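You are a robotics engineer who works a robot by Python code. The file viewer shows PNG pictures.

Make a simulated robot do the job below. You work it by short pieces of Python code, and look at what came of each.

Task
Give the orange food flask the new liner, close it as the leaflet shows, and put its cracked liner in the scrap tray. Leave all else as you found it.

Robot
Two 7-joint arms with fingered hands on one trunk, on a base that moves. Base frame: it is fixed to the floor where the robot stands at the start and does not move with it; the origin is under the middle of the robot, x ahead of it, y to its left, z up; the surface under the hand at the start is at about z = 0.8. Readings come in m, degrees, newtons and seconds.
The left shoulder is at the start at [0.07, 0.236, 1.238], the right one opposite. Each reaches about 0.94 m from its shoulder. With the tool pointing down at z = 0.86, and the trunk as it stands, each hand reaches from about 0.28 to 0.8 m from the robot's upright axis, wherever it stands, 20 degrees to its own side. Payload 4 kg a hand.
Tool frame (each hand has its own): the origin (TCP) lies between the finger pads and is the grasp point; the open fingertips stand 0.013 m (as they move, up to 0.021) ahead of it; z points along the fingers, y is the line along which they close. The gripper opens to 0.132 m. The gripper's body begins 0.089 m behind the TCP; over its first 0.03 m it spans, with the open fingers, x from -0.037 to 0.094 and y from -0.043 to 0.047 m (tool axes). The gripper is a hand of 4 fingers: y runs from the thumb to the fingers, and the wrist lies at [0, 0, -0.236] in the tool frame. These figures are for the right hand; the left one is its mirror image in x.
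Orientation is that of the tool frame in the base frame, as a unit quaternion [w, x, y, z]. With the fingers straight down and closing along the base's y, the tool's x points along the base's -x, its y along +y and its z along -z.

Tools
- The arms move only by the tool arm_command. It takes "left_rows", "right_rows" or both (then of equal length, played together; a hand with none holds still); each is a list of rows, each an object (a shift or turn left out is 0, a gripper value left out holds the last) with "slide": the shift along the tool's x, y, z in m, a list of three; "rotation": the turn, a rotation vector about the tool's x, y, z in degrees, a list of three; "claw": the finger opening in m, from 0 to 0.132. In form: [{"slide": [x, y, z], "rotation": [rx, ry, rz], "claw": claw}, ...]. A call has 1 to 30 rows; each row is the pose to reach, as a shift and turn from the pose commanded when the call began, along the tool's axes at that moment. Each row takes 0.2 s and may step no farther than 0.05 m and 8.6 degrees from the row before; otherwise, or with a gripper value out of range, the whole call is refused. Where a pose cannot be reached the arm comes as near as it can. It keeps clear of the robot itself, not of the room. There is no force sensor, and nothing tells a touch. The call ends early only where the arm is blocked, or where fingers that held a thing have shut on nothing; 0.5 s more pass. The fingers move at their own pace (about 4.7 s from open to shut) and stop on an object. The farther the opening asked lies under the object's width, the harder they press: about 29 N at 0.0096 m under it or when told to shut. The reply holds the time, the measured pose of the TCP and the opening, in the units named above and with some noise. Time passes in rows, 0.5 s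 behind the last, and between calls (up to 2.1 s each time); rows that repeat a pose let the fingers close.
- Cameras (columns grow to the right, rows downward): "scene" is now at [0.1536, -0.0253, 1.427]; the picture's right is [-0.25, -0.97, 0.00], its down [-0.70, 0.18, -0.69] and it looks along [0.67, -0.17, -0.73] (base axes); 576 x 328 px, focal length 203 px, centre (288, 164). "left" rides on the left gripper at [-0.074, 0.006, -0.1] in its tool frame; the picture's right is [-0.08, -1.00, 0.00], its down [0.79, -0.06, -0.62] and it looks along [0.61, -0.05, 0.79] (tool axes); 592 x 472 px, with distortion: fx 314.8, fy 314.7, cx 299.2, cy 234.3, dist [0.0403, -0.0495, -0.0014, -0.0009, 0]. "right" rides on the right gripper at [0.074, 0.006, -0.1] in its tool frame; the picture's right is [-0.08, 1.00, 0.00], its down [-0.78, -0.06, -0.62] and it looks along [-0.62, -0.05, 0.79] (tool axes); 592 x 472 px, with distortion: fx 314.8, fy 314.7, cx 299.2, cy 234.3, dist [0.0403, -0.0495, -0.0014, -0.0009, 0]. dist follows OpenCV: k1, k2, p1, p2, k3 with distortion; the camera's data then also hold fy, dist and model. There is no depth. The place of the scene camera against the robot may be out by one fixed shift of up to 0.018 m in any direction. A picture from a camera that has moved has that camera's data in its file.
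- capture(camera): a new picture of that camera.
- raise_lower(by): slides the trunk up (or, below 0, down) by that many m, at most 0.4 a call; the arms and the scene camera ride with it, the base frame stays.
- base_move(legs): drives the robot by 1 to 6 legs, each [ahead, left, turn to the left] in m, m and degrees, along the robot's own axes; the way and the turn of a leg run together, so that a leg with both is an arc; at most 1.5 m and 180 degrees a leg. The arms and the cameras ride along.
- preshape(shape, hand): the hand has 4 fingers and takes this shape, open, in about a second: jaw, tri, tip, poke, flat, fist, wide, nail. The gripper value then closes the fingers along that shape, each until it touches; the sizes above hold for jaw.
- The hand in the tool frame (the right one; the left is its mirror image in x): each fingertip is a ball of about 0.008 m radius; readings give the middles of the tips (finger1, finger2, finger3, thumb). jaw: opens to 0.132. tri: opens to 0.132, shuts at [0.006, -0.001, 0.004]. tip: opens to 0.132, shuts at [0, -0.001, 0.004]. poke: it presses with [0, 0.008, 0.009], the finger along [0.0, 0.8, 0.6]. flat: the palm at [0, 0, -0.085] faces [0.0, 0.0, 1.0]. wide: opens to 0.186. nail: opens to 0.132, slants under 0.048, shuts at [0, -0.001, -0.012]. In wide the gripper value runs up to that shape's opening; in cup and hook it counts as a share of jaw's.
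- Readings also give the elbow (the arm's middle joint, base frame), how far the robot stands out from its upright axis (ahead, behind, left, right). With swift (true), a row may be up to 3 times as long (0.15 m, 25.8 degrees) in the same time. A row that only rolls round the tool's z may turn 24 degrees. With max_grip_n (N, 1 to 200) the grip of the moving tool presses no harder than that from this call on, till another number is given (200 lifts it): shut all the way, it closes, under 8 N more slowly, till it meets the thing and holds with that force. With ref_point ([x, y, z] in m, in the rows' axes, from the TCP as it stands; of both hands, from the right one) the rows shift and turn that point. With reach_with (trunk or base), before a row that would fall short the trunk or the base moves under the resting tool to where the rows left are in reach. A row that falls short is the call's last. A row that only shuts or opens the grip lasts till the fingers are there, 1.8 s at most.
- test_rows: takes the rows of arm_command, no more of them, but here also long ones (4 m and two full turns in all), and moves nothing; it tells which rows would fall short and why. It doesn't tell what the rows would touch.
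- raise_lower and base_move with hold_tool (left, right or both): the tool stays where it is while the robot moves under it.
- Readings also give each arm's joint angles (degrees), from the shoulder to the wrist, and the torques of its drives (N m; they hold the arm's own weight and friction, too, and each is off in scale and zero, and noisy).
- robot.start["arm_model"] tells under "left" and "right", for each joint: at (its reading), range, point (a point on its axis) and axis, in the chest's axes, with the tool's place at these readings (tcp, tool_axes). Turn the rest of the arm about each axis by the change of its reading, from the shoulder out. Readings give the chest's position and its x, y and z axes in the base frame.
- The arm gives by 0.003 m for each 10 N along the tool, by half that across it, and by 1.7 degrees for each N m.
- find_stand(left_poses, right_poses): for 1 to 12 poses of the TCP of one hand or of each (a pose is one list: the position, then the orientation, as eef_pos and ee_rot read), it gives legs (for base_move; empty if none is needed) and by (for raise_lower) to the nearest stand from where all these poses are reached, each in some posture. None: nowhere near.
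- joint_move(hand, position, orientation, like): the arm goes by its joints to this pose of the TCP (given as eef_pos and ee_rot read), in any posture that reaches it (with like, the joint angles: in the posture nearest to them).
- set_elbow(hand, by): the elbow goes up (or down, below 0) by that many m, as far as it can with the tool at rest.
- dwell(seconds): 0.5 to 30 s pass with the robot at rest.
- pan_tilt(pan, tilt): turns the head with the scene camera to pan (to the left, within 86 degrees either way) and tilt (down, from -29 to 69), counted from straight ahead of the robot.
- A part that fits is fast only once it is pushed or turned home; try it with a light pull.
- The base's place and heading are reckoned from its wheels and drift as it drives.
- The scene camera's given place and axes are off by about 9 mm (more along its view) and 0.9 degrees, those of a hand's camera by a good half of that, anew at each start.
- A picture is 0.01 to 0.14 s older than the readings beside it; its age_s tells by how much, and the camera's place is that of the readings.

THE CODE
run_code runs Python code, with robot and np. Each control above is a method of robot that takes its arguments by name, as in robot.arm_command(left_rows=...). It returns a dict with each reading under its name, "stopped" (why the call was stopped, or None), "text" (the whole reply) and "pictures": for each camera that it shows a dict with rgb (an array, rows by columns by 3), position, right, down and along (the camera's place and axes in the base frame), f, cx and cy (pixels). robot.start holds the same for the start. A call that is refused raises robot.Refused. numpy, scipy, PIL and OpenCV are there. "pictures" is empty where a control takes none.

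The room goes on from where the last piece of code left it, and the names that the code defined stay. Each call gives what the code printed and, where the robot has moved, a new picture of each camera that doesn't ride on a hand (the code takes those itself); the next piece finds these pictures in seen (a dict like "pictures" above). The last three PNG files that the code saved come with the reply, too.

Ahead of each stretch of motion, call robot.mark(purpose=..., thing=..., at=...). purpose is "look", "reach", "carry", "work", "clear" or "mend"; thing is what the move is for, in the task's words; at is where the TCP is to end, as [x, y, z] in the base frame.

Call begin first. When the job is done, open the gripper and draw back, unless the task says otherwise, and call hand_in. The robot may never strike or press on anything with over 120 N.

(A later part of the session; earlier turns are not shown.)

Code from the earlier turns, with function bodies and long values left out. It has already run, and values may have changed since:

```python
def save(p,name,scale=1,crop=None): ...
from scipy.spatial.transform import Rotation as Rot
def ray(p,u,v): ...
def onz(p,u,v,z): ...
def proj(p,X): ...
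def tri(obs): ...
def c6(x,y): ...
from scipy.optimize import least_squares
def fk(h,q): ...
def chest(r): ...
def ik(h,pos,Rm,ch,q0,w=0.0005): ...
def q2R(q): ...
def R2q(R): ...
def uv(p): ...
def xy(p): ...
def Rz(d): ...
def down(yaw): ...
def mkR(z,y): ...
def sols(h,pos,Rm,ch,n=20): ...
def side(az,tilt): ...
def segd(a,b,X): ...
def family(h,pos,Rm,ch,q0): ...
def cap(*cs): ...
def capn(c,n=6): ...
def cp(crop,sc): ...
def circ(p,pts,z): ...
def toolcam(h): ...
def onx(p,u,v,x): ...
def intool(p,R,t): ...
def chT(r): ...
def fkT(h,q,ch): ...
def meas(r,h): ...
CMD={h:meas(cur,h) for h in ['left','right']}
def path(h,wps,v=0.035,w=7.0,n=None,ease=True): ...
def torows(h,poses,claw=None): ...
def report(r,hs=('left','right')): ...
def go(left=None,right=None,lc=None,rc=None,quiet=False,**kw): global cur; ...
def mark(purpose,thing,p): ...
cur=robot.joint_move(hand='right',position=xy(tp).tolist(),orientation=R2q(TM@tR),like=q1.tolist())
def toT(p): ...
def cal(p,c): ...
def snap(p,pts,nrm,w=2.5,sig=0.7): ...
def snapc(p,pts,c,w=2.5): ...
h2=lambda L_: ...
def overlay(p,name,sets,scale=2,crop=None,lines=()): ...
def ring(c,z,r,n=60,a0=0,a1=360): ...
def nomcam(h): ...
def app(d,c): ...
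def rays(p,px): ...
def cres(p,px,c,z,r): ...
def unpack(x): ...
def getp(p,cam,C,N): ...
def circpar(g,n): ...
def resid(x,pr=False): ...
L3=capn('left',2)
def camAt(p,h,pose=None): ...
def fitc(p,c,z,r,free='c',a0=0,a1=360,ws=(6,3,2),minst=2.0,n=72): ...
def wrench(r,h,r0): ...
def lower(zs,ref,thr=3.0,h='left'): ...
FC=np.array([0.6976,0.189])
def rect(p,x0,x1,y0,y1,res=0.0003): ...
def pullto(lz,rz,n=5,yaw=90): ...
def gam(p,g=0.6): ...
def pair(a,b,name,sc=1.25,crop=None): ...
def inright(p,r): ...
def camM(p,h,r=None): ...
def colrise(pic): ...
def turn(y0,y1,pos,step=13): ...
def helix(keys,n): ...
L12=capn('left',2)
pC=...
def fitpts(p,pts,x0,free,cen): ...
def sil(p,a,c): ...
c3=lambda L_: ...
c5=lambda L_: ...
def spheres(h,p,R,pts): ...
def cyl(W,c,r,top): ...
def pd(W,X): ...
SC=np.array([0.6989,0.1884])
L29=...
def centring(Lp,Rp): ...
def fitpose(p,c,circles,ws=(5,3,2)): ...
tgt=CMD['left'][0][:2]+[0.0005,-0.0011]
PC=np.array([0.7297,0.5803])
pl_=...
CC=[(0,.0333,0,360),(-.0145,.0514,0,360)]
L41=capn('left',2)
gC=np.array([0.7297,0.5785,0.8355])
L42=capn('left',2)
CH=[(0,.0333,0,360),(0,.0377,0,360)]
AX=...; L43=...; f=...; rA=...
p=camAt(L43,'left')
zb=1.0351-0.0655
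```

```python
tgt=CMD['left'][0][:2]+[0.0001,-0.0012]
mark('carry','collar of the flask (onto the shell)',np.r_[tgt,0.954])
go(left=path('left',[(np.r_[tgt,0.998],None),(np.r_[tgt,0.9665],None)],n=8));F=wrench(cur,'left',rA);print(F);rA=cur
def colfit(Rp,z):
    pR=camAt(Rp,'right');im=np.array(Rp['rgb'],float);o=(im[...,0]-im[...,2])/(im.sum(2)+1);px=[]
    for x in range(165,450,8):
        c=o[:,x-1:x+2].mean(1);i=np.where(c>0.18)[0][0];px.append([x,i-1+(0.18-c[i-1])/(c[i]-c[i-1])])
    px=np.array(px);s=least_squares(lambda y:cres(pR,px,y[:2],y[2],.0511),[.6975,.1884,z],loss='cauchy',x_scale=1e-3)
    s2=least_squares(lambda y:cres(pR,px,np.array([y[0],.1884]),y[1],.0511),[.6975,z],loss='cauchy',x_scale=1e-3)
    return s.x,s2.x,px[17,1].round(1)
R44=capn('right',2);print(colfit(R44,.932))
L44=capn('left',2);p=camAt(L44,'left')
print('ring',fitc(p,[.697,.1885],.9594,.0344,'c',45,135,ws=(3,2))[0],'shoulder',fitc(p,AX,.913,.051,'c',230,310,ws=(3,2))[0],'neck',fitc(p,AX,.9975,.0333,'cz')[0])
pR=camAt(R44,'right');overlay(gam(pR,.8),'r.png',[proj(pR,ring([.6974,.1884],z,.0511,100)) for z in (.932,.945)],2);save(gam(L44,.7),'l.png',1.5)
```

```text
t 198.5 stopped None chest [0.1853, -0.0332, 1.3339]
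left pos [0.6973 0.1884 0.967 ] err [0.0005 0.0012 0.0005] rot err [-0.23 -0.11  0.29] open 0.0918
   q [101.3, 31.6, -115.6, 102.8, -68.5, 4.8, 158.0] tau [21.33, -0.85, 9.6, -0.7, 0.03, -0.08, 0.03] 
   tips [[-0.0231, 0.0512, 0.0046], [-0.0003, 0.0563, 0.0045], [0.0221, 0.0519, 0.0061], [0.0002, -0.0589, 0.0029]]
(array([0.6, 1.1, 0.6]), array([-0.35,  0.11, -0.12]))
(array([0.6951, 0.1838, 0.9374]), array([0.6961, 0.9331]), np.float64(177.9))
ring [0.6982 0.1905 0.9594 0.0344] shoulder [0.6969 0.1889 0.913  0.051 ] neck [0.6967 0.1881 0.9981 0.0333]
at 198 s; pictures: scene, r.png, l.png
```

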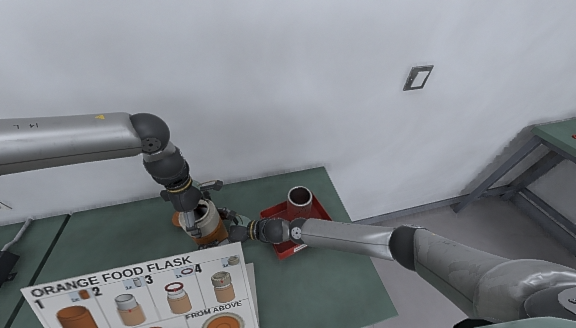

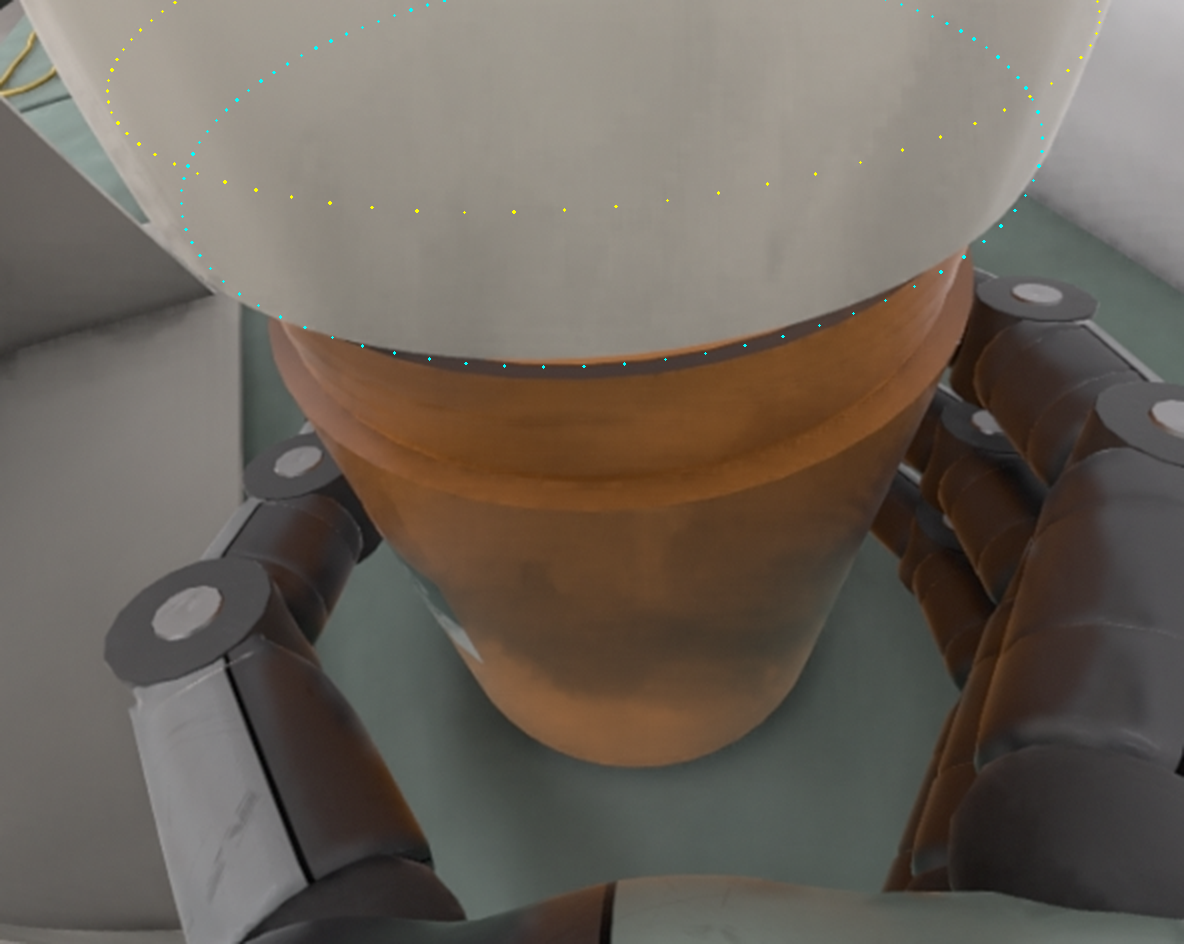

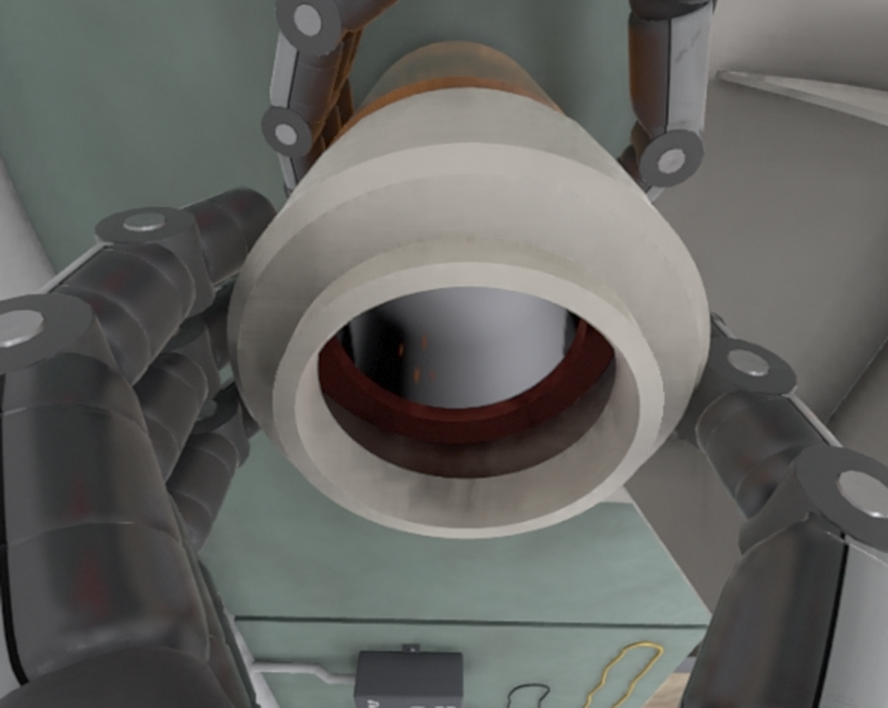

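```python
tgt=tgt+[0.0012,0.0003]
go(left=path('left',[(np.r_[tgt,0.964],None),(np.r_[tgt,0.958],None)],n=4),quiet=True);F=wrench(cur,'left',rA);print(F)
print(colfit(capn('right',1),.925))
if F[0][2]<4:
    for z in [0.9545,0.952,0.95]:
        ok=lower([z],rA,4.5);R45=capn('right',1);print(colfit(R45,.921))
        if ok:break
L45=capn('left',1);pair(gam(L45,.7),gam(R45,.8),'l.png')
```

```text
(array([-0.3, -0.3, -0. ]), array([ 0.02, -0.08,  0.09]))
(array([0.6975, 0.1873, 0.9255]), array([0.6979, 0.924 ]), np.float64(215.1))
z 0.9545 F [-0.9 -0.3 -0.1] M [ 0.03 -0.22  0.08] err [-0.      0.0009  0.001 ]
(array([0.6977, 0.1873, 0.922 ]), array([0.698 , 0.9205]), np.float64(227.6))
z 0.952 F [-1.2 -0.7  3.9] M [ 0.07 -0.26  0.11] err [-0.0012  0.0012  0.0009]
(array([0.6972, 0.1876, 0.9206]), array([0.6974, 0.9194]), np.float64(232.2))
z 0.95 F [-2.5  0.2 10.2] M [ 0.09 -0.19  0.13] err [-0.0014  0.001   0.0026]
(array([0.6972, 0.1875, 0.9205]), array([0.6974, 0.9193]), np.float64(232.5))
at 202 s; pictures: scene, l.png
```

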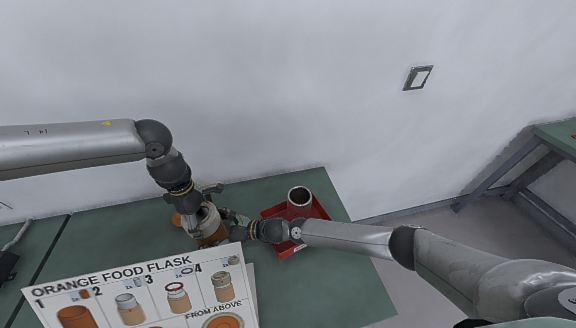

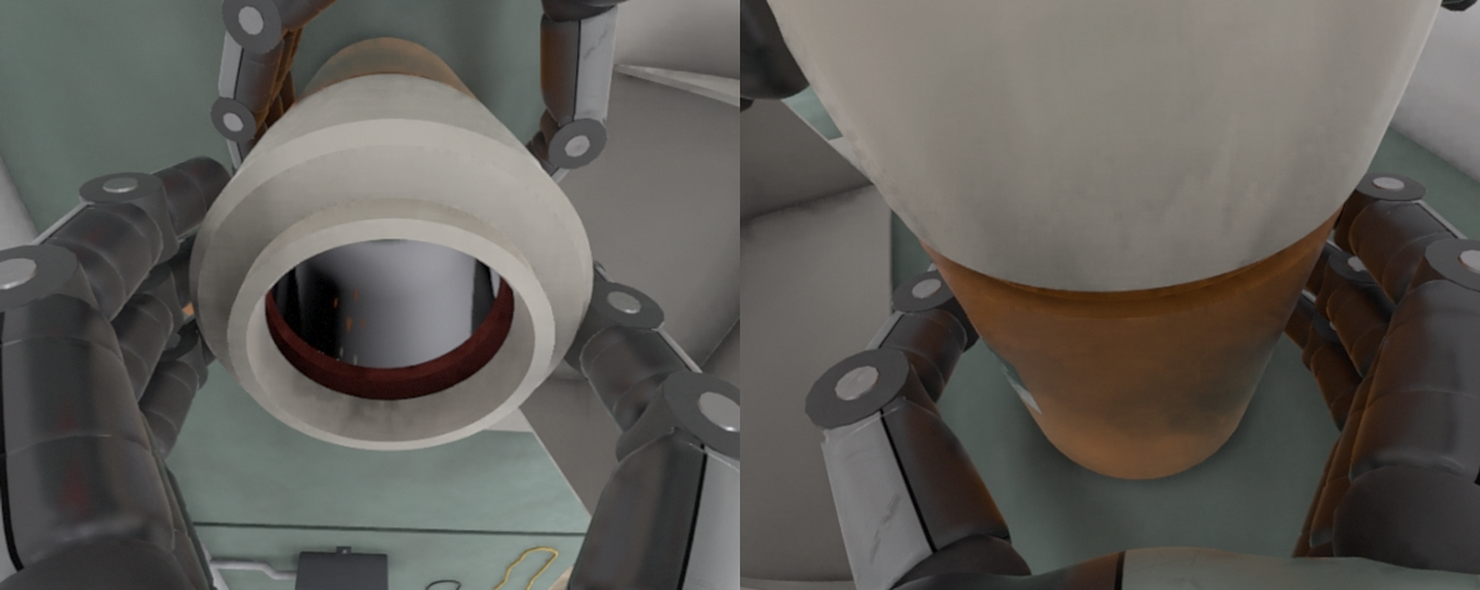

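```python
AX=np.array([0.6975,0.1884])
def screw(y0,y1,z1,off=(0.0,0.0),step=16):
    n=int(np.ceil(abs(y1-y0)/step))+1; s=np.arange(1,n+1)/n; s=0.6*s+0.4*(3*s*s-2*s**3); p0=CMD['left'][0]
    c0=p0[:2]+(down(y0)@np.r_[off,0])[:2]
    return [(np.r_[c0+(AX-c0)*x-(down(y0+(y1-y0)*x)@np.r_[off,0])[:2],p0[2]+(z1-p0[2])*x],down(y0+(y1-y0)*x)) for x in s]
mark('work','collar of the flask (screw on)',np.r_[AX,0.948])
YAW=268;TOT=0
for y1 in [90,-50]:
    go(left=screw(YAW,y1,0.9515-0.004*(268-y1)/360,(0.0007,0.0)));TOT+=YAW-y1;YAW=y1
    F=wrench(cur,'left',rA);print(F,wrench(cur,'right',rA))
    R45=capn('right',1);cf=colfit(R45,.918);print(TOT,cf,'expected',0.9193-0.004*TOT/360)
    if cur['stopped'] or np.abs(F[0]).max()>13 or abs(F[1][2])>0.4: break
L45=capn('left',1);pair(gam(L45,.7),gam(R45,.8),'l.png')
```

```text
t 204.8 stopped None chest [0.1851, -0.0341, 1.3329]
left pos [0.6965 0.191  0.9513] err [-0.001   0.0019  0.0018] rot err [-0.35  0.69  0.33] open 0.0917
   q [106.3, 28.1, -126.5, 102.6, -59.0, 8.5, -17.9] tau [19.32, -1.29, 8.23, -0.37, 0.68, -0.19, -0.15] 
   tips [[-0.0231, 0.0512, 0.0046], [-0.0003, 0.0563, 0.0045], [0.0221, 0.0519, 0.0061], [0.0001, -0.0575, 0.0027]]
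(array([-1.1,  0.9,  6.2]), array([0.23, 0.01, 0.18])) (array([ 0.2, -3.4,  1.1]), array([-0.08, -0.11, -0.25]))
178 (array([0.6971, 0.1875, 0.9183]), array([0.6974, 0.917 ]), np.float64(239.9)) expected 0.9173222222222223
t 207.1 stopped None chest [0.1847, -0.034, 1.333]
left pos [0.6986 0.1876 0.9494] err [ 0.0006 -0.0002  0.0014] rot err [ 0.26 -0.32  0.26] open 0.0917
   q [109.2, 25.1, -131.5, 103.0, -54.6, 9.5, -155.6] tau [19.98, -1.32, 6.53, -1.57, 0.19, 0.13, -0.12] 
   tips [[-0.0231, 0.0512, 0.0046], [-0.0003, 0.0563, 0.0045], [0.0221, 0.0519, 0.0061], [0.0004, -0.0595, 0.003]]
(array([-3. , -0.9,  5.8]), array([ 0.28, -0.78,  0.15])) (array([ 1. , -0. , -1.4]), array([ 0.28, -0.09, -0.09]))
318 (array([0.6971, 0.1874, 0.9172]), array([0.6974, 0.9157]), np.float64(243.7)) expected 0.9157666666666666
at 207 s; pictures: scene, l.png
```

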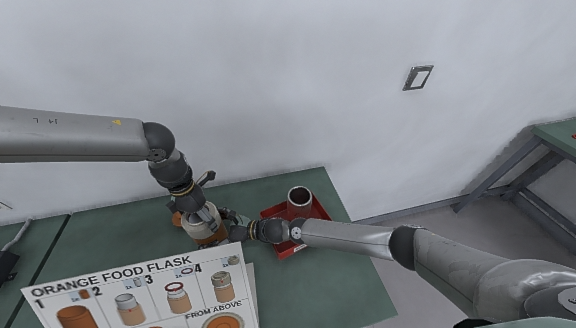

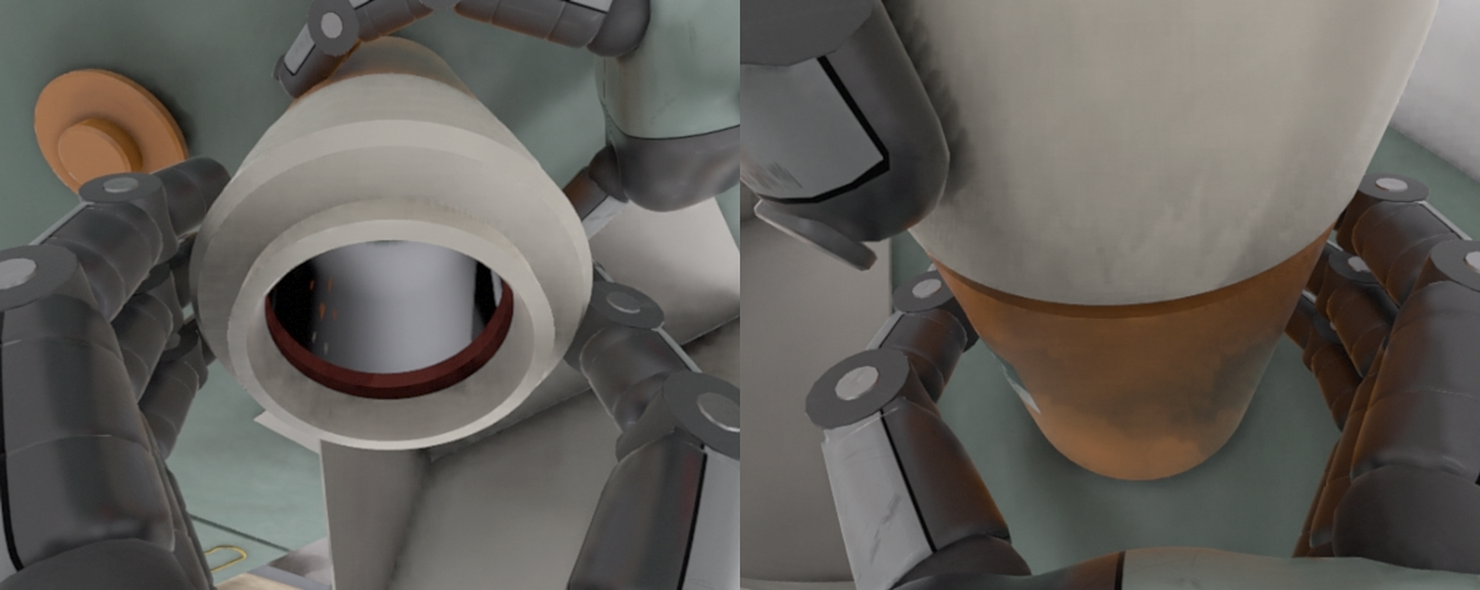

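```python
def rewind(y1,z1,grip):
    mark('reach','collar of the flask (grip anew to screw on)',np.r_[AX,z1])
    go(left=[CMD['left']],lc=0.118,quiet=True)
    mid=np.linspace(-24,y1-32,int(np.ceil((y1-8)/21))+1)
    seq=[(0.963,-50),(0.982,-49),(0.998,-45),(1.005,-38)]+[(1.005,y) for y in mid]+[(1.005,y1-18),(1.0,y1-10),(0.987,y1-4),(0.97,y1-1),(z1+0.008,y1),(z1,y1)]
    r_=go(left=[(np.r_[AX,z],down(y)) for z,y in seq])
    if r_['stopped']: raise RuntimeError('stopped')
    print('neck',fitc(camAt(capn('left',1),'left'),AX,z1+.031,.0333,'cz')[0])
    go(left=[CMD['left']],lc=0.0,max_grip_n=grip)
    return r_
rA=rewind(268,0.950,22)
mark('work','collar of the flask (screw on)',np.r_[AX,0.9455])
YAW=268
for y1 in [20,-50]:
    go(left=screw(YAW,y1,0.949-0.004*(268-y1)/360));TOT+=YAW-y1;YAW=y1
    F=wrench(cur,'left',rA);print(F,wrench(cur,'right',rA))
    R45=capn('right',1);cf=colfit(R45,.914);print(TOT,cf,'expected',0.9193-0.004*TOT/360)
    if cur['stopped'] or np.abs(F[0]).max()>13 or abs(F[1][2])>0.4: break
L45=capn('left',1);pair(gam(L45,.7),gam(R45,.8),'l.png')
```

```text
t 213.9 stopped None chest [0.1844, -0.0326, 1.3318]
left pos [0.6977 0.1882 0.9506] err [ 0.0002 -0.0002  0.0006] rot err [-0.02  0.16  0.2 ] open 0.1173
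   q [98.8, 31.3, -115.1, 101.1, -68.4, 3.5, 156.6] tau [21.72, 0.12, 9.18, -0.7, -0.09, -0.06, 0.01] 
   tips [[-0.0222, 0.0663, 0.0058], [0.0006, 0.0674, 0.0045], [0.0232, 0.0671, 0.0048], [-0.0001, -0.0684, 0.0034]]
neck [0.696  0.1879 0.9816 0.0333]
t 215.9 stopped None chest [0.1841, -0.0325, 1.3318]
left pos [0.6973 0.1881 0.9509] err [-0.0002 -0.0003  0.0009] rot err [-0.16 -0.02  0.2 ] open 0.092
   q [98.8, 31.5, -115.1, 101.4, -68.3, 3.2, 156.7] tau [22.27, 0.04, 9.41, -1.02, 0.08, -0.13, -0.07] 
   tips [[-0.0228, 0.0515, 0.0051], [0.0003, 0.0575, 0.0048], [0.0228, 0.0523, 0.0044], [0.0, -0.0584, 0.0031]]
t 219.7 stopped None chest [0.1844, -0.0342, 1.3333]
left pos [0.6968 0.1899 0.9467] err [-0.0007  0.0015  0.0005] rot err [0.36 0.   0.09] open 0.0917
   q [107.0, 26.6, -128.5, 102.6, -57.4, 8.2, -86.9] tau [20.31, -0.29, 6.85, -1.04, 0.34, -0.18, -0.09] 
   tips [[-0.0228, 0.0515, 0.0051], [0.0003, 0.0575, 0.0048], [0.0228, 0.0523, 0.0044], [0.0, -0.0584, 0.0031]]
(array([-2.2, -0. ,  6.1]), array([ 0.22, -0.26,  0.1 ])) (array([ 1.2, -1. ,  0.1]), array([-0.  , -0.06, -0.12]))
566 (array([0.6973, 0.1876, 0.9136]), array([0.6975, 0.9123]), np.float64(253.3)) expected 0.9130111111111111
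t 221.2 stopped None chest [0.1845, -0.0342, 1.3337]
left pos [0.6992 0.1894 0.9474] err [0.0017 0.001  0.0019] rot err [ 0.01 -0.36  0.  ] open 0.0915
   q [107.9, 26.3, -130.2, 103.0, -55.4, 8.3, -156.6] tau [20.65, -0.08, 7.15, -1.29, -0.06, -0.22, -0.1] 
   tips [[-0.0228, 0.0515, 0.0051], [0.0003, 0.0575, 0.0048], [0.0228, 0.0523, 0.0044], [0.0, -0.0584, 0.0031]]
(array([-2.1, -0.7,  4.6]), array([ 0.09, -0.3 ,  0.11])) (array([ 0.8,  0.2, -0.6]), array([ 0.21, -0.18, -0.2 ]))
636 (array([0.6972, 0.1876, 0.9133]), array([0.6974, 0.912 ]), np.float64(254.5)) expected 0.9122333333333333
at 221 s; pictures: scene, l.png
```

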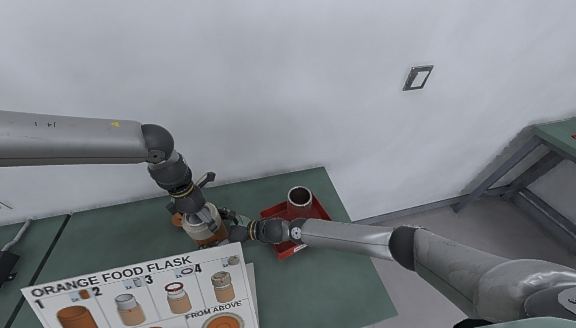

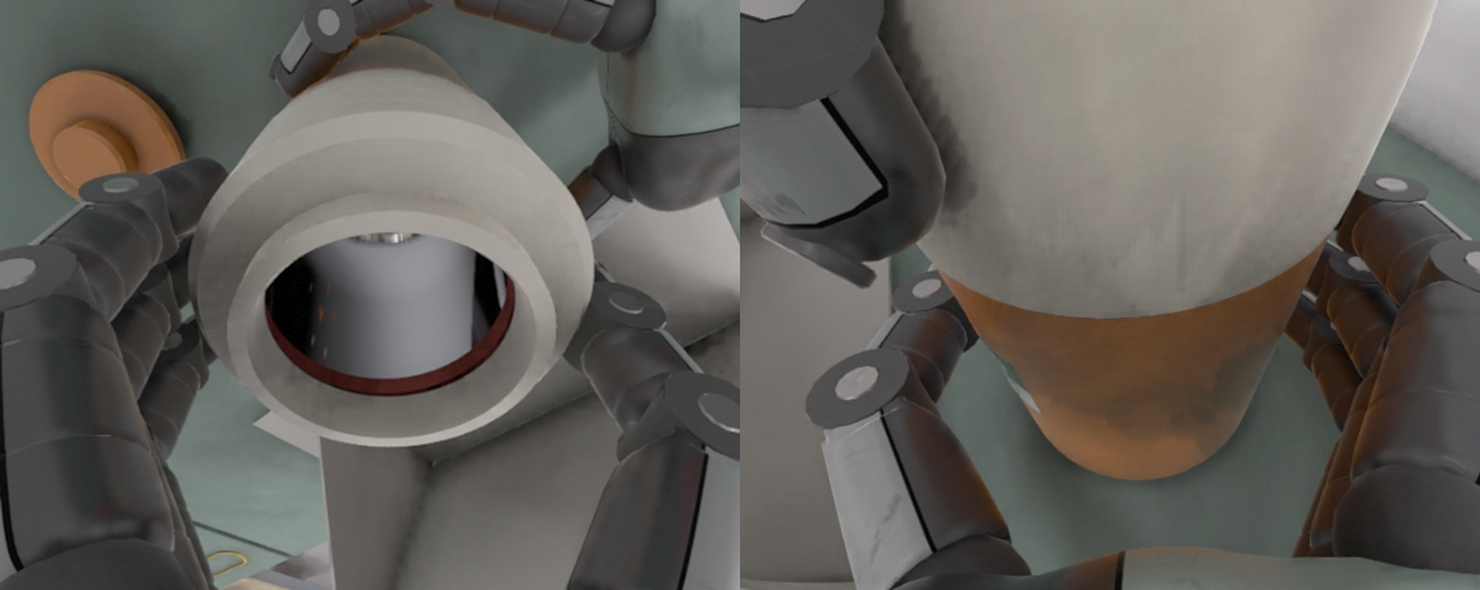

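```python
rA=rewind(112,0.9465,29)
mark('work','collar of the flask (screw tight)',np.r_[AX,0.945])
YAW=112
for y1 in [55,35,23,13,4,-5,-14,-23,-32,-41,-50]:
    go(left=screw(YAW,y1,0.9455-0.004*(112-y1)/360,step=8),quiet=True);TOT+=YAW-y1;YAW=y1
    F=wrench(cur,'left',rA);R45=capn('right',1);cf=colfit(R45,.912)
    print(y1,TOT,F,wrench(cur,'right',rA),cf[1:],'lag',np.degrees(Rot.from_matrix(meas(cur,'left')[1]@CMD['left'][1].T).as_rotvec())[2].round(1))
    if cur['stopped'] or np.abs(F[0]).max()>13 or abs(F[1][2])>0.45: break
L45=capn('left',1);pair(gam(L45,.7),gam(R45,.8),'l.png')
```

```text
t 226.4 stopped None chest [0.1849, -0.0341, 1.3327]
left pos [0.6973 0.1896 0.9457] err [-0.0002  0.0012 -0.0008] rot err [-0.26 -0.    0.11] open 0.1177
   q [99.1, 31.3, -116.3, 101.3, -67.2, 3.3, 0.7] tau [21.56, -0.53, 9.05, -0.16, 0.04, 0.04, -0.02] 
   tips [[-0.0226, 0.0667, 0.004], [0.0, 0.0669, 0.0043], [0.0234, 0.0668, 0.0052], [0.0001, -0.0689, 0.0027]]
neck [0.6963 0.1888 0.9783 0.0333]
t 228.5 stopped None chest [0.1849, -0.0339, 1.3327]
left pos [0.6973 0.1897 0.9459] err [-0.0002  0.0013 -0.0006] rot err [-0.31  0.15  0.19] open 0.093
   q [99.1, 31.4, -116.3, 101.3, -67.1, 3.5, 0.6] tau [21.07, -0.65, 9.02, -0.69, -0.06, 0.23, -0.1] 
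   tips [[-0.0237, 0.053, 0.0051], [0.0005, 0.059, 0.0053], [0.0228, 0.0528, 0.005], [-0.0002, -0.0573, 0.004]]
55 693 (array([-0.3, -0.9,  4.2]), array([-0.09, -0.1 ,  0.12])) (array([-1.1,  2. ,  0. ]), array([ 0.05, -0.1 , -0.06])) (array([0.6972, 0.9118]), np.float64(255.6)) lag -0.2
35 713 (array([-1.3, -1.8,  3.6]), array([-0.02, -0.38,  0.41])) (array([-0.2,  1.2, -0.7]), array([ 0.26, -0.05, -0.14])) (array([0.6971, 0.9116]), np.float64(256.1)) lag 1.1
23 725 (array([-2.9, -2.3,  4.5]), array([-0.13, -0.63,  0.81])) (array([ 2.8,  5.9, -2.7]), array([ 0.39,  0.02, -0.17])) (array([0.6971, 0.9117]), np.float64(256.0)) lag 1.5
at 233 s; pictures: scene, l.png
```

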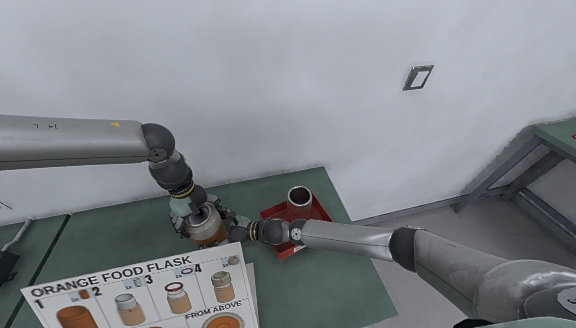

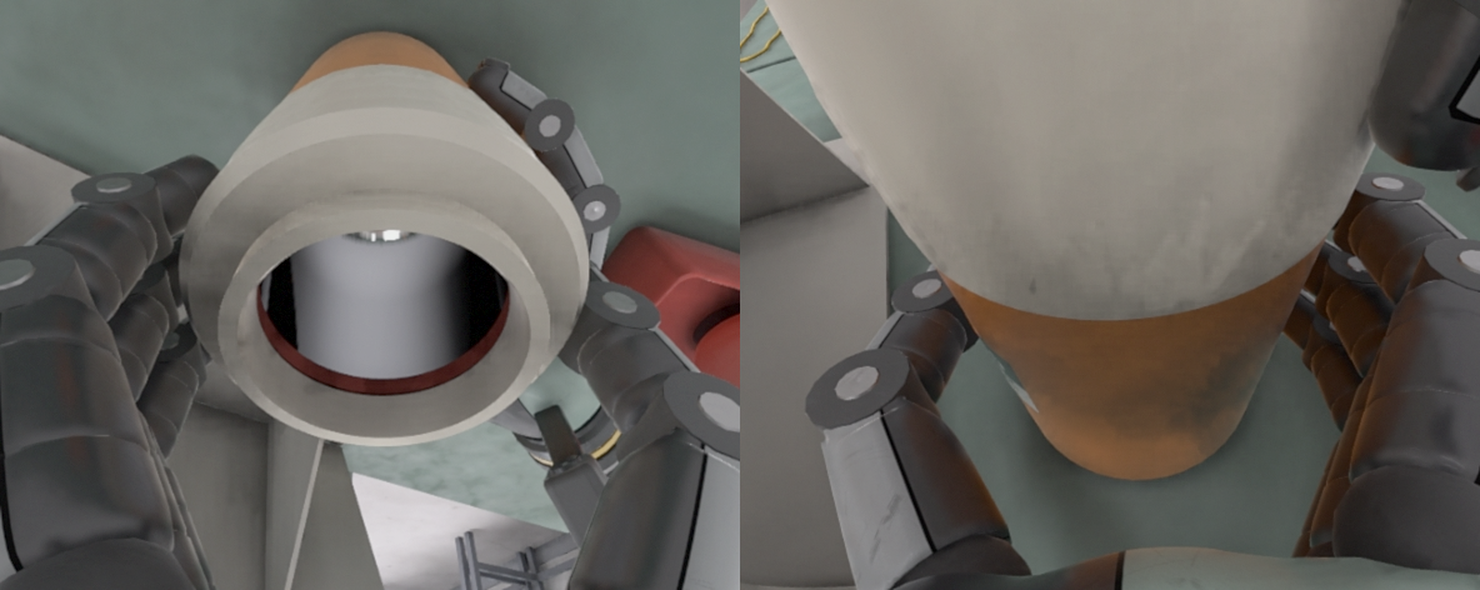

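```python
for y1 in [20,17,14]:
    go(left=screw(YAW,y1,CMD['left'][0][2],step=2),quiet=True);TOT+=YAW-y1;YAW=y1
    F=wrench(cur,'left',rA);R46=capn('right',2);cf=colfit(R46,.912)
    print(y1,TOT,F,wrench(cur,'right',rA),cf[1:],'lag',np.degrees(Rot.from_matrix(meas(cur,'left')[1]@CMD['left'][1].T).as_rotvec())[2].round(1))
    if cur['stopped'] or abs(F[1][2])>1.1: break
report(cur)
pair(gam(R45,.8),gam(R46,.8),'r.png',2,(120,150,480,420))
```

```text
20 728 (array([-2.1, -3.2,  4.4]), array([-0.06, -0.56,  1.18])) (array([ 0.5,  3.1, -1. ]), array([ 0.31, -0.01, -0.46])) (array([0.6968, 0.9123]), np.float64(254.8)) lag 2.2
t 233.6 stopped None chest [0.184, -0.0325, 1.3329]
left pos [0.6963 0.189  0.9458] err [-0.0012  0.0006  0.0013] rot err [0.18 0.54 2.16] open 0.092
   q [105.8, 27.0, -127.2, 102.0, -58.5, 8.1, -85.7] tau [19.86, -0.88, 6.8, -0.48, -0.76, -0.12, -1.22] 
   tips [[-0.0237, 0.053, 0.0051], [0.0004, 0.0581, 0.0049], [0.0228, 0.0528, 0.005], [0.0002, -0.0565, 0.0036]]
right pos [0.6977 0.1858 0.8693] err [-0.0016  0.0001  0.0007] rot err [-0.14  0.16 -1.82] open 0.0901
   q [31.6, 22.1, -75.6, 82.2, -3.2, 6.8, 125.7] tau [16.58, -0.03, 8.09, 7.08, 0.9, 0.99, -0.25] 
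   tips [[0.0233, 0.0519, 0.0068], [-0.0002, 0.0531, 0.005], [-0.0233, 0.0541, 0.0049], [0.0001, -0.0593, 0.0037]]
at 234 s; pictures: scene, r.png
```

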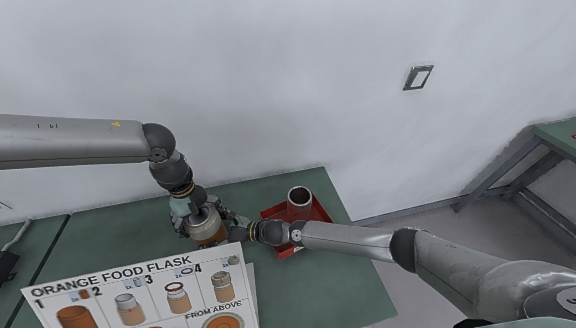

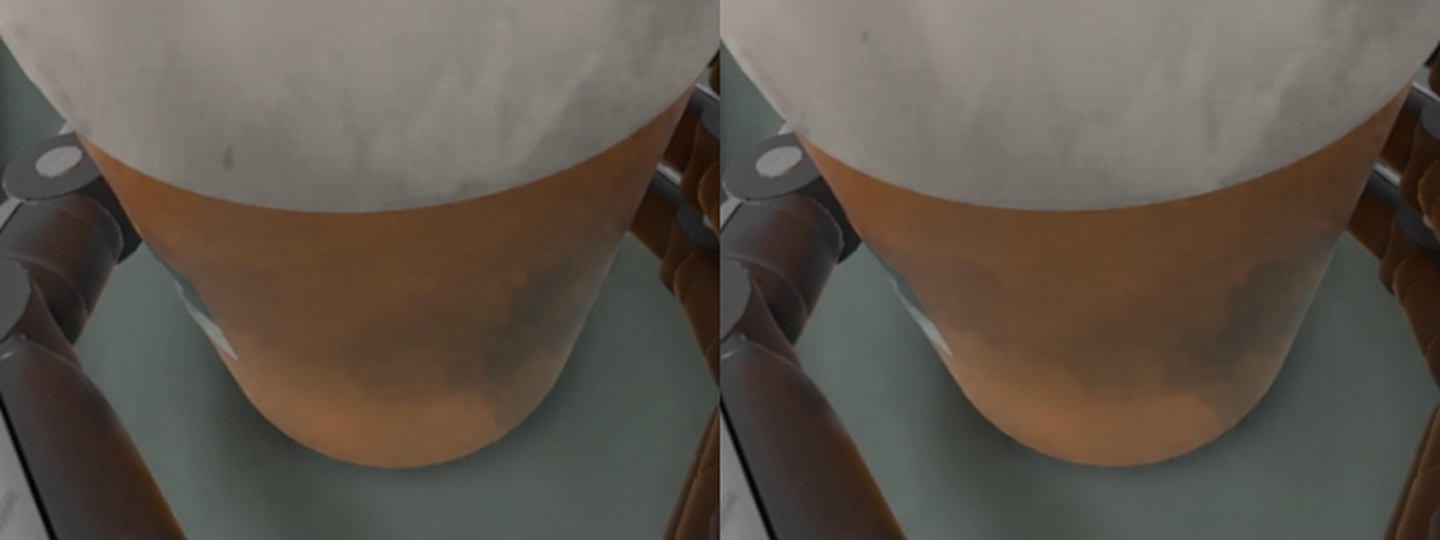

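```python
mark('clear','collar of the flask',np.r_[AX,1.0])
go(left=[CMD['left']],lc=0.118,quiet=True)
PS=np.array([0.8203,0.2897])
mark('reach','stopper of the flask',np.r_[PS,0.839])
pl_=path('left',[(np.r_[AX,0.985],down(23)),(np.r_[AX+[0.012,0.01],1.012],down(34)),([0.785,0.262,1.005],down(70)),(np.r_[PS,0.95],down(88)),(np.r_[PS,0.875],down(90))],v=0.028,w=6)
go(left=pl_,lc=[0.118 if i<5 else 0.052 for i in range(len(pl_))])
L47=capn('left',3);p=camAt(L47,'left');sets=[]
for n,z,rr in [('knob',.840,.018),('disc',.822,.0411)]:
    f,px=fitc(p,PS,z,rr,'c');print(n,f,fitc(p,PS,z,rr,'cz')[0],len(px));sets.append(px)
overlay(gam(p,.8),'l.png',sets,2)
R47=capn('right',2);pR=camAt(R47,'right');print(colfit(R47,.912),fitc(pR,SC,.803,.051,'cz',212,290,ws=(6,3,2))[0])
```

```text
t 239.5 stopped None chest [0.1839, -0.0347, 1.3335]
left pos [0.8199 0.2899 0.873 ] err [-0.0004  0.0002 -0.002 ] rot err [0.07 0.09 0.01] open 0.0515
   q [90.6, 24.5, -125.1, 62.3, -58.6, 15.7, -48.0] tau [25.36, 1.29, 7.23, -2.45, -0.25, -0.11, 0.0] 
   tips [[-0.0227, 0.0339, 0.005], [-0.0002, 0.0339, 0.0049], [0.0234, 0.035, 0.0046], [0.0006, -0.0358, 0.0044]]
knob [0.8184 0.29   0.84   0.018 ] [0.8178 0.2939 0.8463 0.018 ] 19
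disc [0.8231 0.2916 0.822  0.0411] [0.8219 0.2885 0.8121 0.0411] 15
(array([0.6968, 0.1882, 0.9121]), array([0.6969, 0.9117]), np.float64(256.4)) [0.6979 0.1892 0.8045 0.051 ]
at 239 s; pictures: scene, l.png
```

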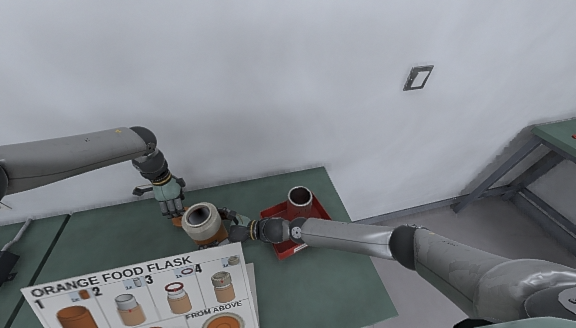

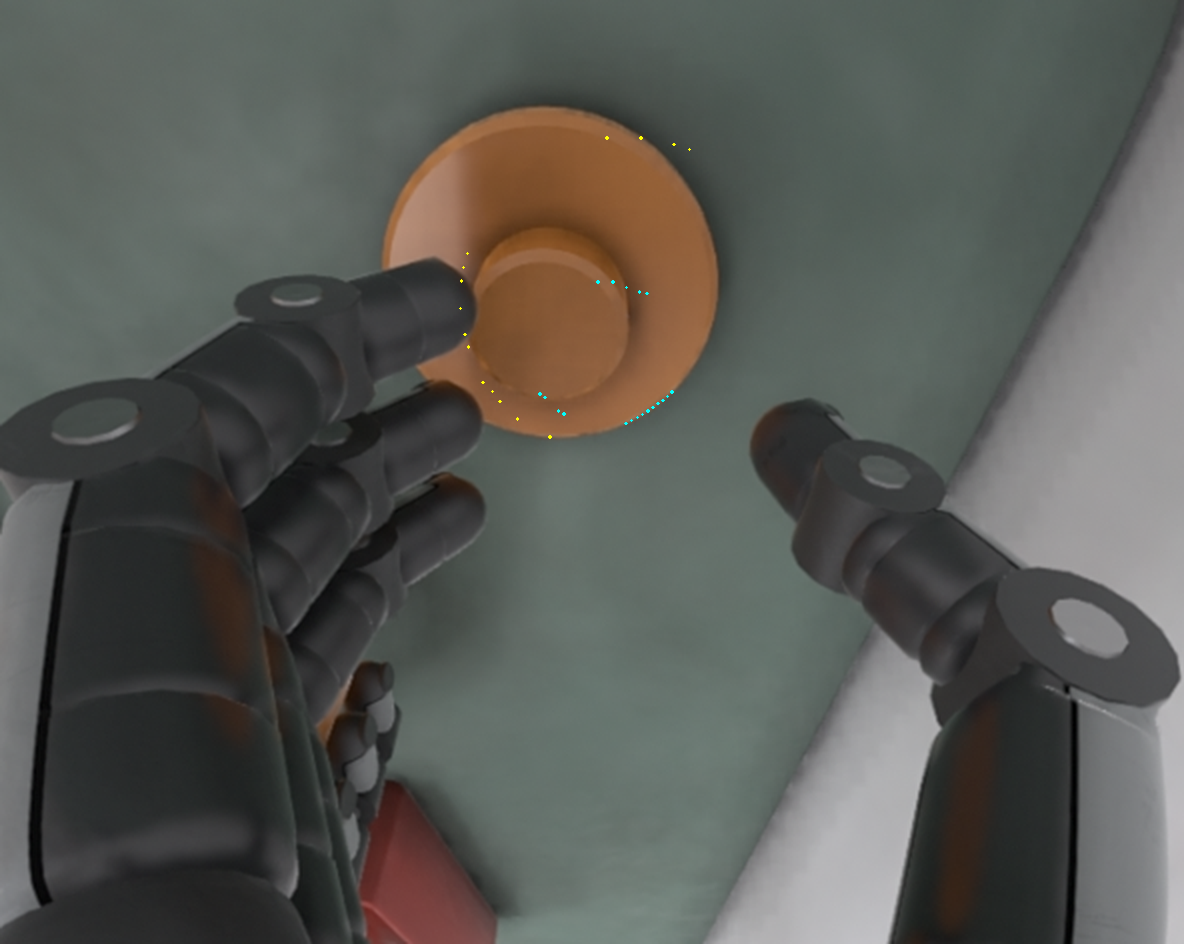

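```python
c0=onz(p,549/2,330/2,.842)[:2];sets=[]
for n,z,rr,a0,a1 in [('knob',.840,.018,-130,150),('disc',.822,.0411,-130,20)]:
    f,px=fitc(p,c0,z,rr,'c',a0,a1,ws=(4,2));print(n,f,fitc(p,c0,z,rr,'cz',a0,a1,ws=(4,2))[0],len(px));sets.append(px)
overlay(gam(p,.8),'l.png',sets,4,(170,30,400,250))
p29=camAt(L29,'left',(np.array([.6827,.3519,.98]),down(90)));print('earlier',onz(p29,882/2,380/2,.842))
p12=camAt(L12,'left',(np.array([.6968,.1892,1.005]),down(-30)));print('earlier still',onz(p12,145/1.5,32/1.5,.842))
p3=camAt(L3,'left',(np.array([.7001,.1891,1.0]),down(90)))
print('ref',fitc(p3,FC,1.0,.018,'c',-130,150,ws=(4,2))[0],fitc(p3,FC,1.0,.018,'cz',-130,150,ws=(4,2))[0],fitc(p3,FC,.982,.0411,'c',-130,20,ws=(4,2))[0])
```

```text
knob [0.805  0.2962 0.84   0.018 ] [0.8049 0.2964 0.8405 0.018 ] 64
disc [0.8045 0.2957 0.822  0.0411] [0.8046 0.2952 0.8214 0.0411] 69
earlier [0.8032 0.2964 0.842 ]
earlier still [0.8059 0.2937 0.842 ]
ref [0.6991 0.1879 1.     0.018 ] [0.6991 0.1878 0.9998 0.018 ] [0.6993 0.1874 0.982  0.0411]
at 239 s; pictures: l.png
```

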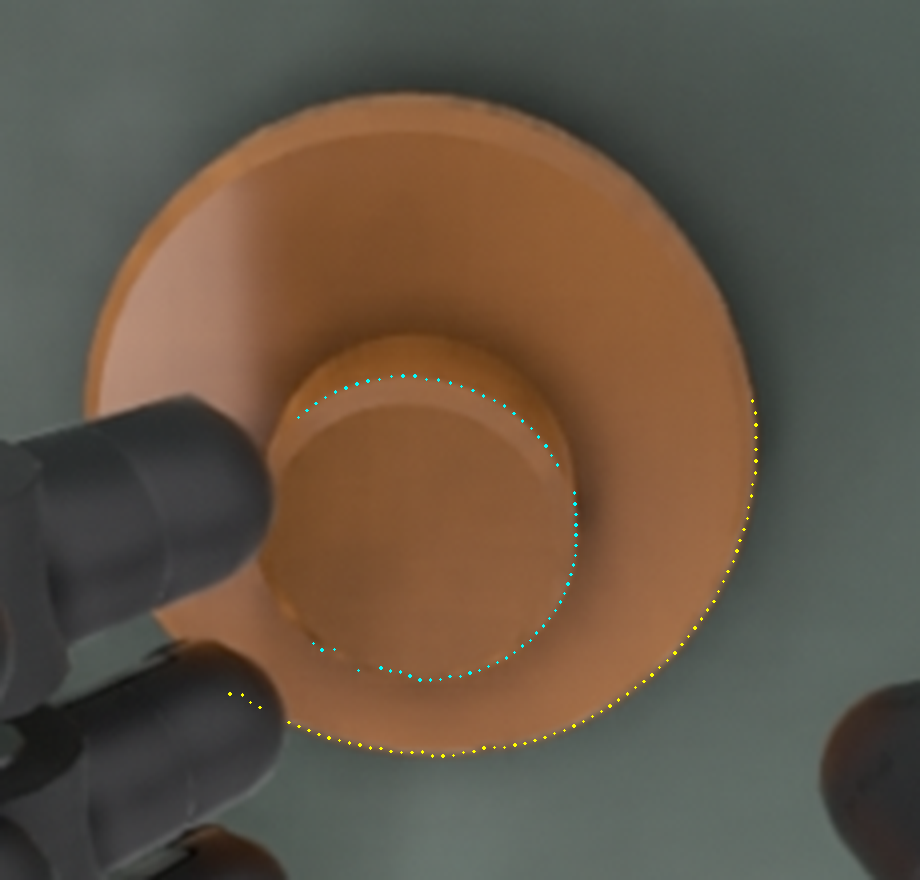

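```python
gS=np.array([0.8046,0.2962,0.839])
mark('reach','stopper of the flask',gS)
go(left=path('left',[(gS+[0.002,-0.001,0.022],None),(gS,None)],n=6),lc=0.048);rA=cur
def stopfit(c,z):
    Lp=capn('left',2);p=camAt(Lp,'left')
    k,px1=fitc(p,c,z,.018,'cz',-130,60,ws=(4,2));d,px2=fitc(p,c,k[2]-.018,.0411,'c',10,130,ws=(4,2))
    return k,d,p,[px1,px2]
k,d,p,sets=stopfit([.805,.296],.8405);print(k,d)
if np.linalg.norm(k[:2]-gS[:2])<0.003:
    go(left=[CMD['left']],lc=0.014,max_grip_n=29);print(wrench(cur,'left',rA))
    k,d,p,sets=stopfit([.805,.296],.8405);print(k,d)
    if cur['left_fingertips'][1][1]>0.02:
        offS=k[:3]-gS;over=np.r_[np.array([.6968,.1886])-offS[:2],1.024]
        mark('carry','stopper of the flask (into the neck)',np.r_[over[:2],0.999])
        go(left=path('left',[(gS+[0,0,0.09],None),([0.795,0.285,1.01],None),([0.735,0.228,1.045],None),(over+[0.004,0.004,0.012],None),(over,None)],v=0.028));rA=cur
        k,d,p,sets=stopfit(over[:2]+offS[:2],over[2]+offS[2]);print(k,d)
        c_,px=fitc(p,AX,.9630,.0514,'c',0,150,ws=(4,2));print('collar',c_,fitc(p,AX,.963,.0514,'cz',0,150,ws=(4,2))[0])
        overlay(gam(p,.8),'l.png',sets+[px],3,(130,0,480,320))
```

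```text
t 241.1 stopped None chest [0.1836, -0.035, 1.3336]
left pos [0.8058 0.2969 0.8395] err [0.0012 0.0007 0.0005] rot err [0.04 0.25 0.17] open 0.0481
   q [87.3, 25.8, -125.2, 62.8, -55.7, 13.5, -48.3] tau [22.13, -0.55, 6.63, -2.06, 0.1, -0.03, 0.0] 
   tips [[-0.0232, 0.0318, 0.0054], [0.0005, 0.0314, 0.005], [0.0235, 0.0327, 0.0048], [0.0013, -0.0328, 0.0029]]
[0.8038 0.2955 0.8382 0.018 ] [0.8032 0.2957 0.8202 0.0411]
t 242.4 stopped None chest [0.1837, -0.035, 1.3336]
left pos [0.8067 0.2966 0.8398] err [0.0021 0.0004 0.0008] rot err [-0.02  0.16  0.17] open 0.0278
   q [87.3, 25.7, -125.2, 62.7, -55.7, 13.5, -48.3] tau [21.88, 0.33, 5.92, -1.63, -0.31, 0.22, -0.04] 
   tips [[-0.0233, 0.0123, 0.0017], [0.0002, 0.0282, 0.0048], [0.0233, 0.0123, 0.0015], [-0.0002, -0.0173, 0.0008]]
(array([ 1.9, -1.2, -0.8]), array([0.27, 0.08, 0.04]))
[0.8013 0.3057 0.8505 0.018 ] [0.8026 0.296  0.8325 0.0411]
t 246.0 stopped None chest [0.1854, -0.0335, 1.3336]
left pos [0.6998 0.1785 1.0221] err [-0.0003 -0.0007 -0.0019] rot err [-0.02  0.16  0.17] open 0.0263
   q [110.5, 29.8, -117.8, 104.7, -68.8, 12.7, -17.3] tau [21.97, -0.3, 9.42, -1.53, 0.0, 0.13, -0.05] 
   tips [[-0.0233, 0.0123, 0.0017], [0.0, 0.0284, 0.0059], [0.0223, 0.0123, 0.0014], [-0.0006, -0.0187, 0.0018]]
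[0.6954 0.1906 1.0366 0.018 ] [0.6955 0.1883 1.0186 0.0411]
collar [0.6973 0.1895 0.963  0.0514] [0.6973 0.1895 0.9629 0.0514]
at 246 s; pictures: scene, l.png
```

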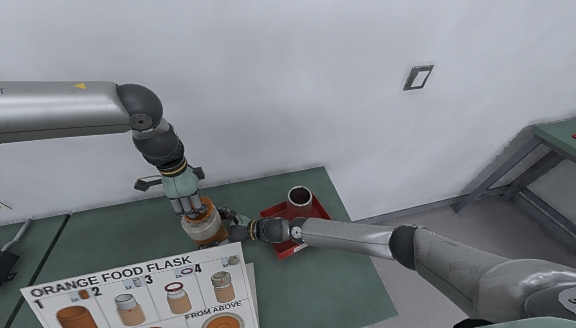

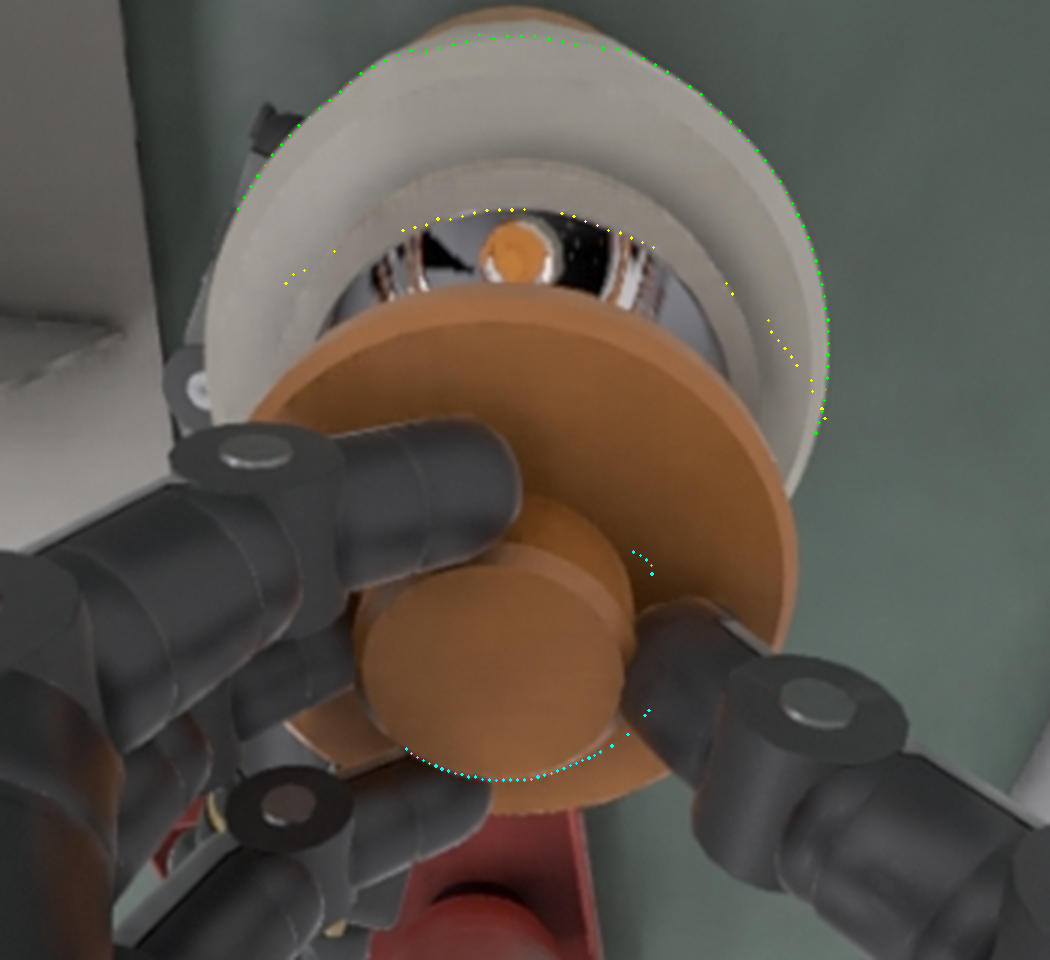

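```python
ax3=[.6991,.1878]
mk=fitpts(p3,c3([(400,670),(420,620),(470,585),(525,577),(590,590),(640,630),(655,680),(630,740),(570,780),(520,787),(450,768)]),[*ax3,1.002,.016],[2,3],(305.5,226));print(mk)
md=fitpts(p3,c3([(330,415),(400,362),(460,340),(525,333),(600,345),(680,385),(750,455),(795,540),(805,590)]),[*ax3,.985,.039],[2,3],(305.5,195));print(md)
obs=[(mk[0][2]-1,mk[0][3],c3([(363,665),(385,615),(440,575),(490,566),(550,578),(600,615),(622,670),(600,735),(550,770),(500,780),(440,768),(385,725)]),(294,224)),
     (md[0][2]-1,md[0][3],c3([(290,410),(350,358),(420,328),(500,320),(580,335),(660,380),(730,450),(775,530),(782,600)]),(294,190)),
     (-.018,.0411,c3([(290,728),(330,760),(510,814),(570,809),(630,790),(660,777),(797,560),(790,620)]),(294,185))]
obs=[(dz,rr,snapc(p,h2(pts),cen,2)) for dz,rr,pts,cen in obs]
def camx(x): return intool(p,Rot.from_rotvec([x[3],x[4],0]).as_matrix(),x[:3])
s=least_squares(lambda x:np.concatenate([cres(camx(x),px,np.zeros(2),dz,rr) for dz,rr,px in obs]),[.695,.179,1.024,0,0],loss='cauchy',x_scale=[1e-3]*3+[.02]*2)
print(s.x[:3],np.degrees(s.x[3:]),s.fun.round(1),'TCP',CMD['left'][0])
Rs=Rot.from_rotvec([*s.x[3:],0]).as_matrix();plug=s.x[:3]+Rs@[0,0,-.039];print('plug bottom',plug)
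print('neck',fitc(p,[.6973,.1895],.9778,.0333,'c',20,160,ws=(3,2))[0])
print('plug r',[sil(pC,a,np.array([.805,.296])) for a in c5([(872,410),(1187,395),(830,490),(1250,495)])])
overlay(gam(p,.8),'l.png',[o[2] for o in obs]+[proj(camx(s.x),ring([0,0],dz,rr)) for dz,rr,_ in obs],3,(130,0,480,320))
```

```text
(array([0.6991, 0.1878, 1.0018, 0.016 ]), np.float64(0.6))
(array([0.6991, 0.1878, 0.9848, 0.0374]), np.float64(4.0))
[0.6948 0.1795 1.025 ] [-0.57   -2.2434] [-0.4 -0.1 -0.2 -0.2 -0.1 -0.2  0.2 -0.7  0.6 -0.1 -0.5  0.2 -0.3  0.6
  0.4  0.6  0.4 -0.9 -1.5  1.4  1.6 -2.3  0.1  0.3  0.1 -0.2  0.4 -1.8
 -1.2] TCP [0.7001 0.1791 1.024 ]
plug bottom [0.6963 0.1791 0.986 ]
neck [0.6974 0.1894 0.9778 0.0333]
plug r [(0.0322, 0.805), (-0.0304, 0.8058), (0.0412, 0.819), (-0.0385, 0.8238)]
at 246 s; pictures: l.png
```

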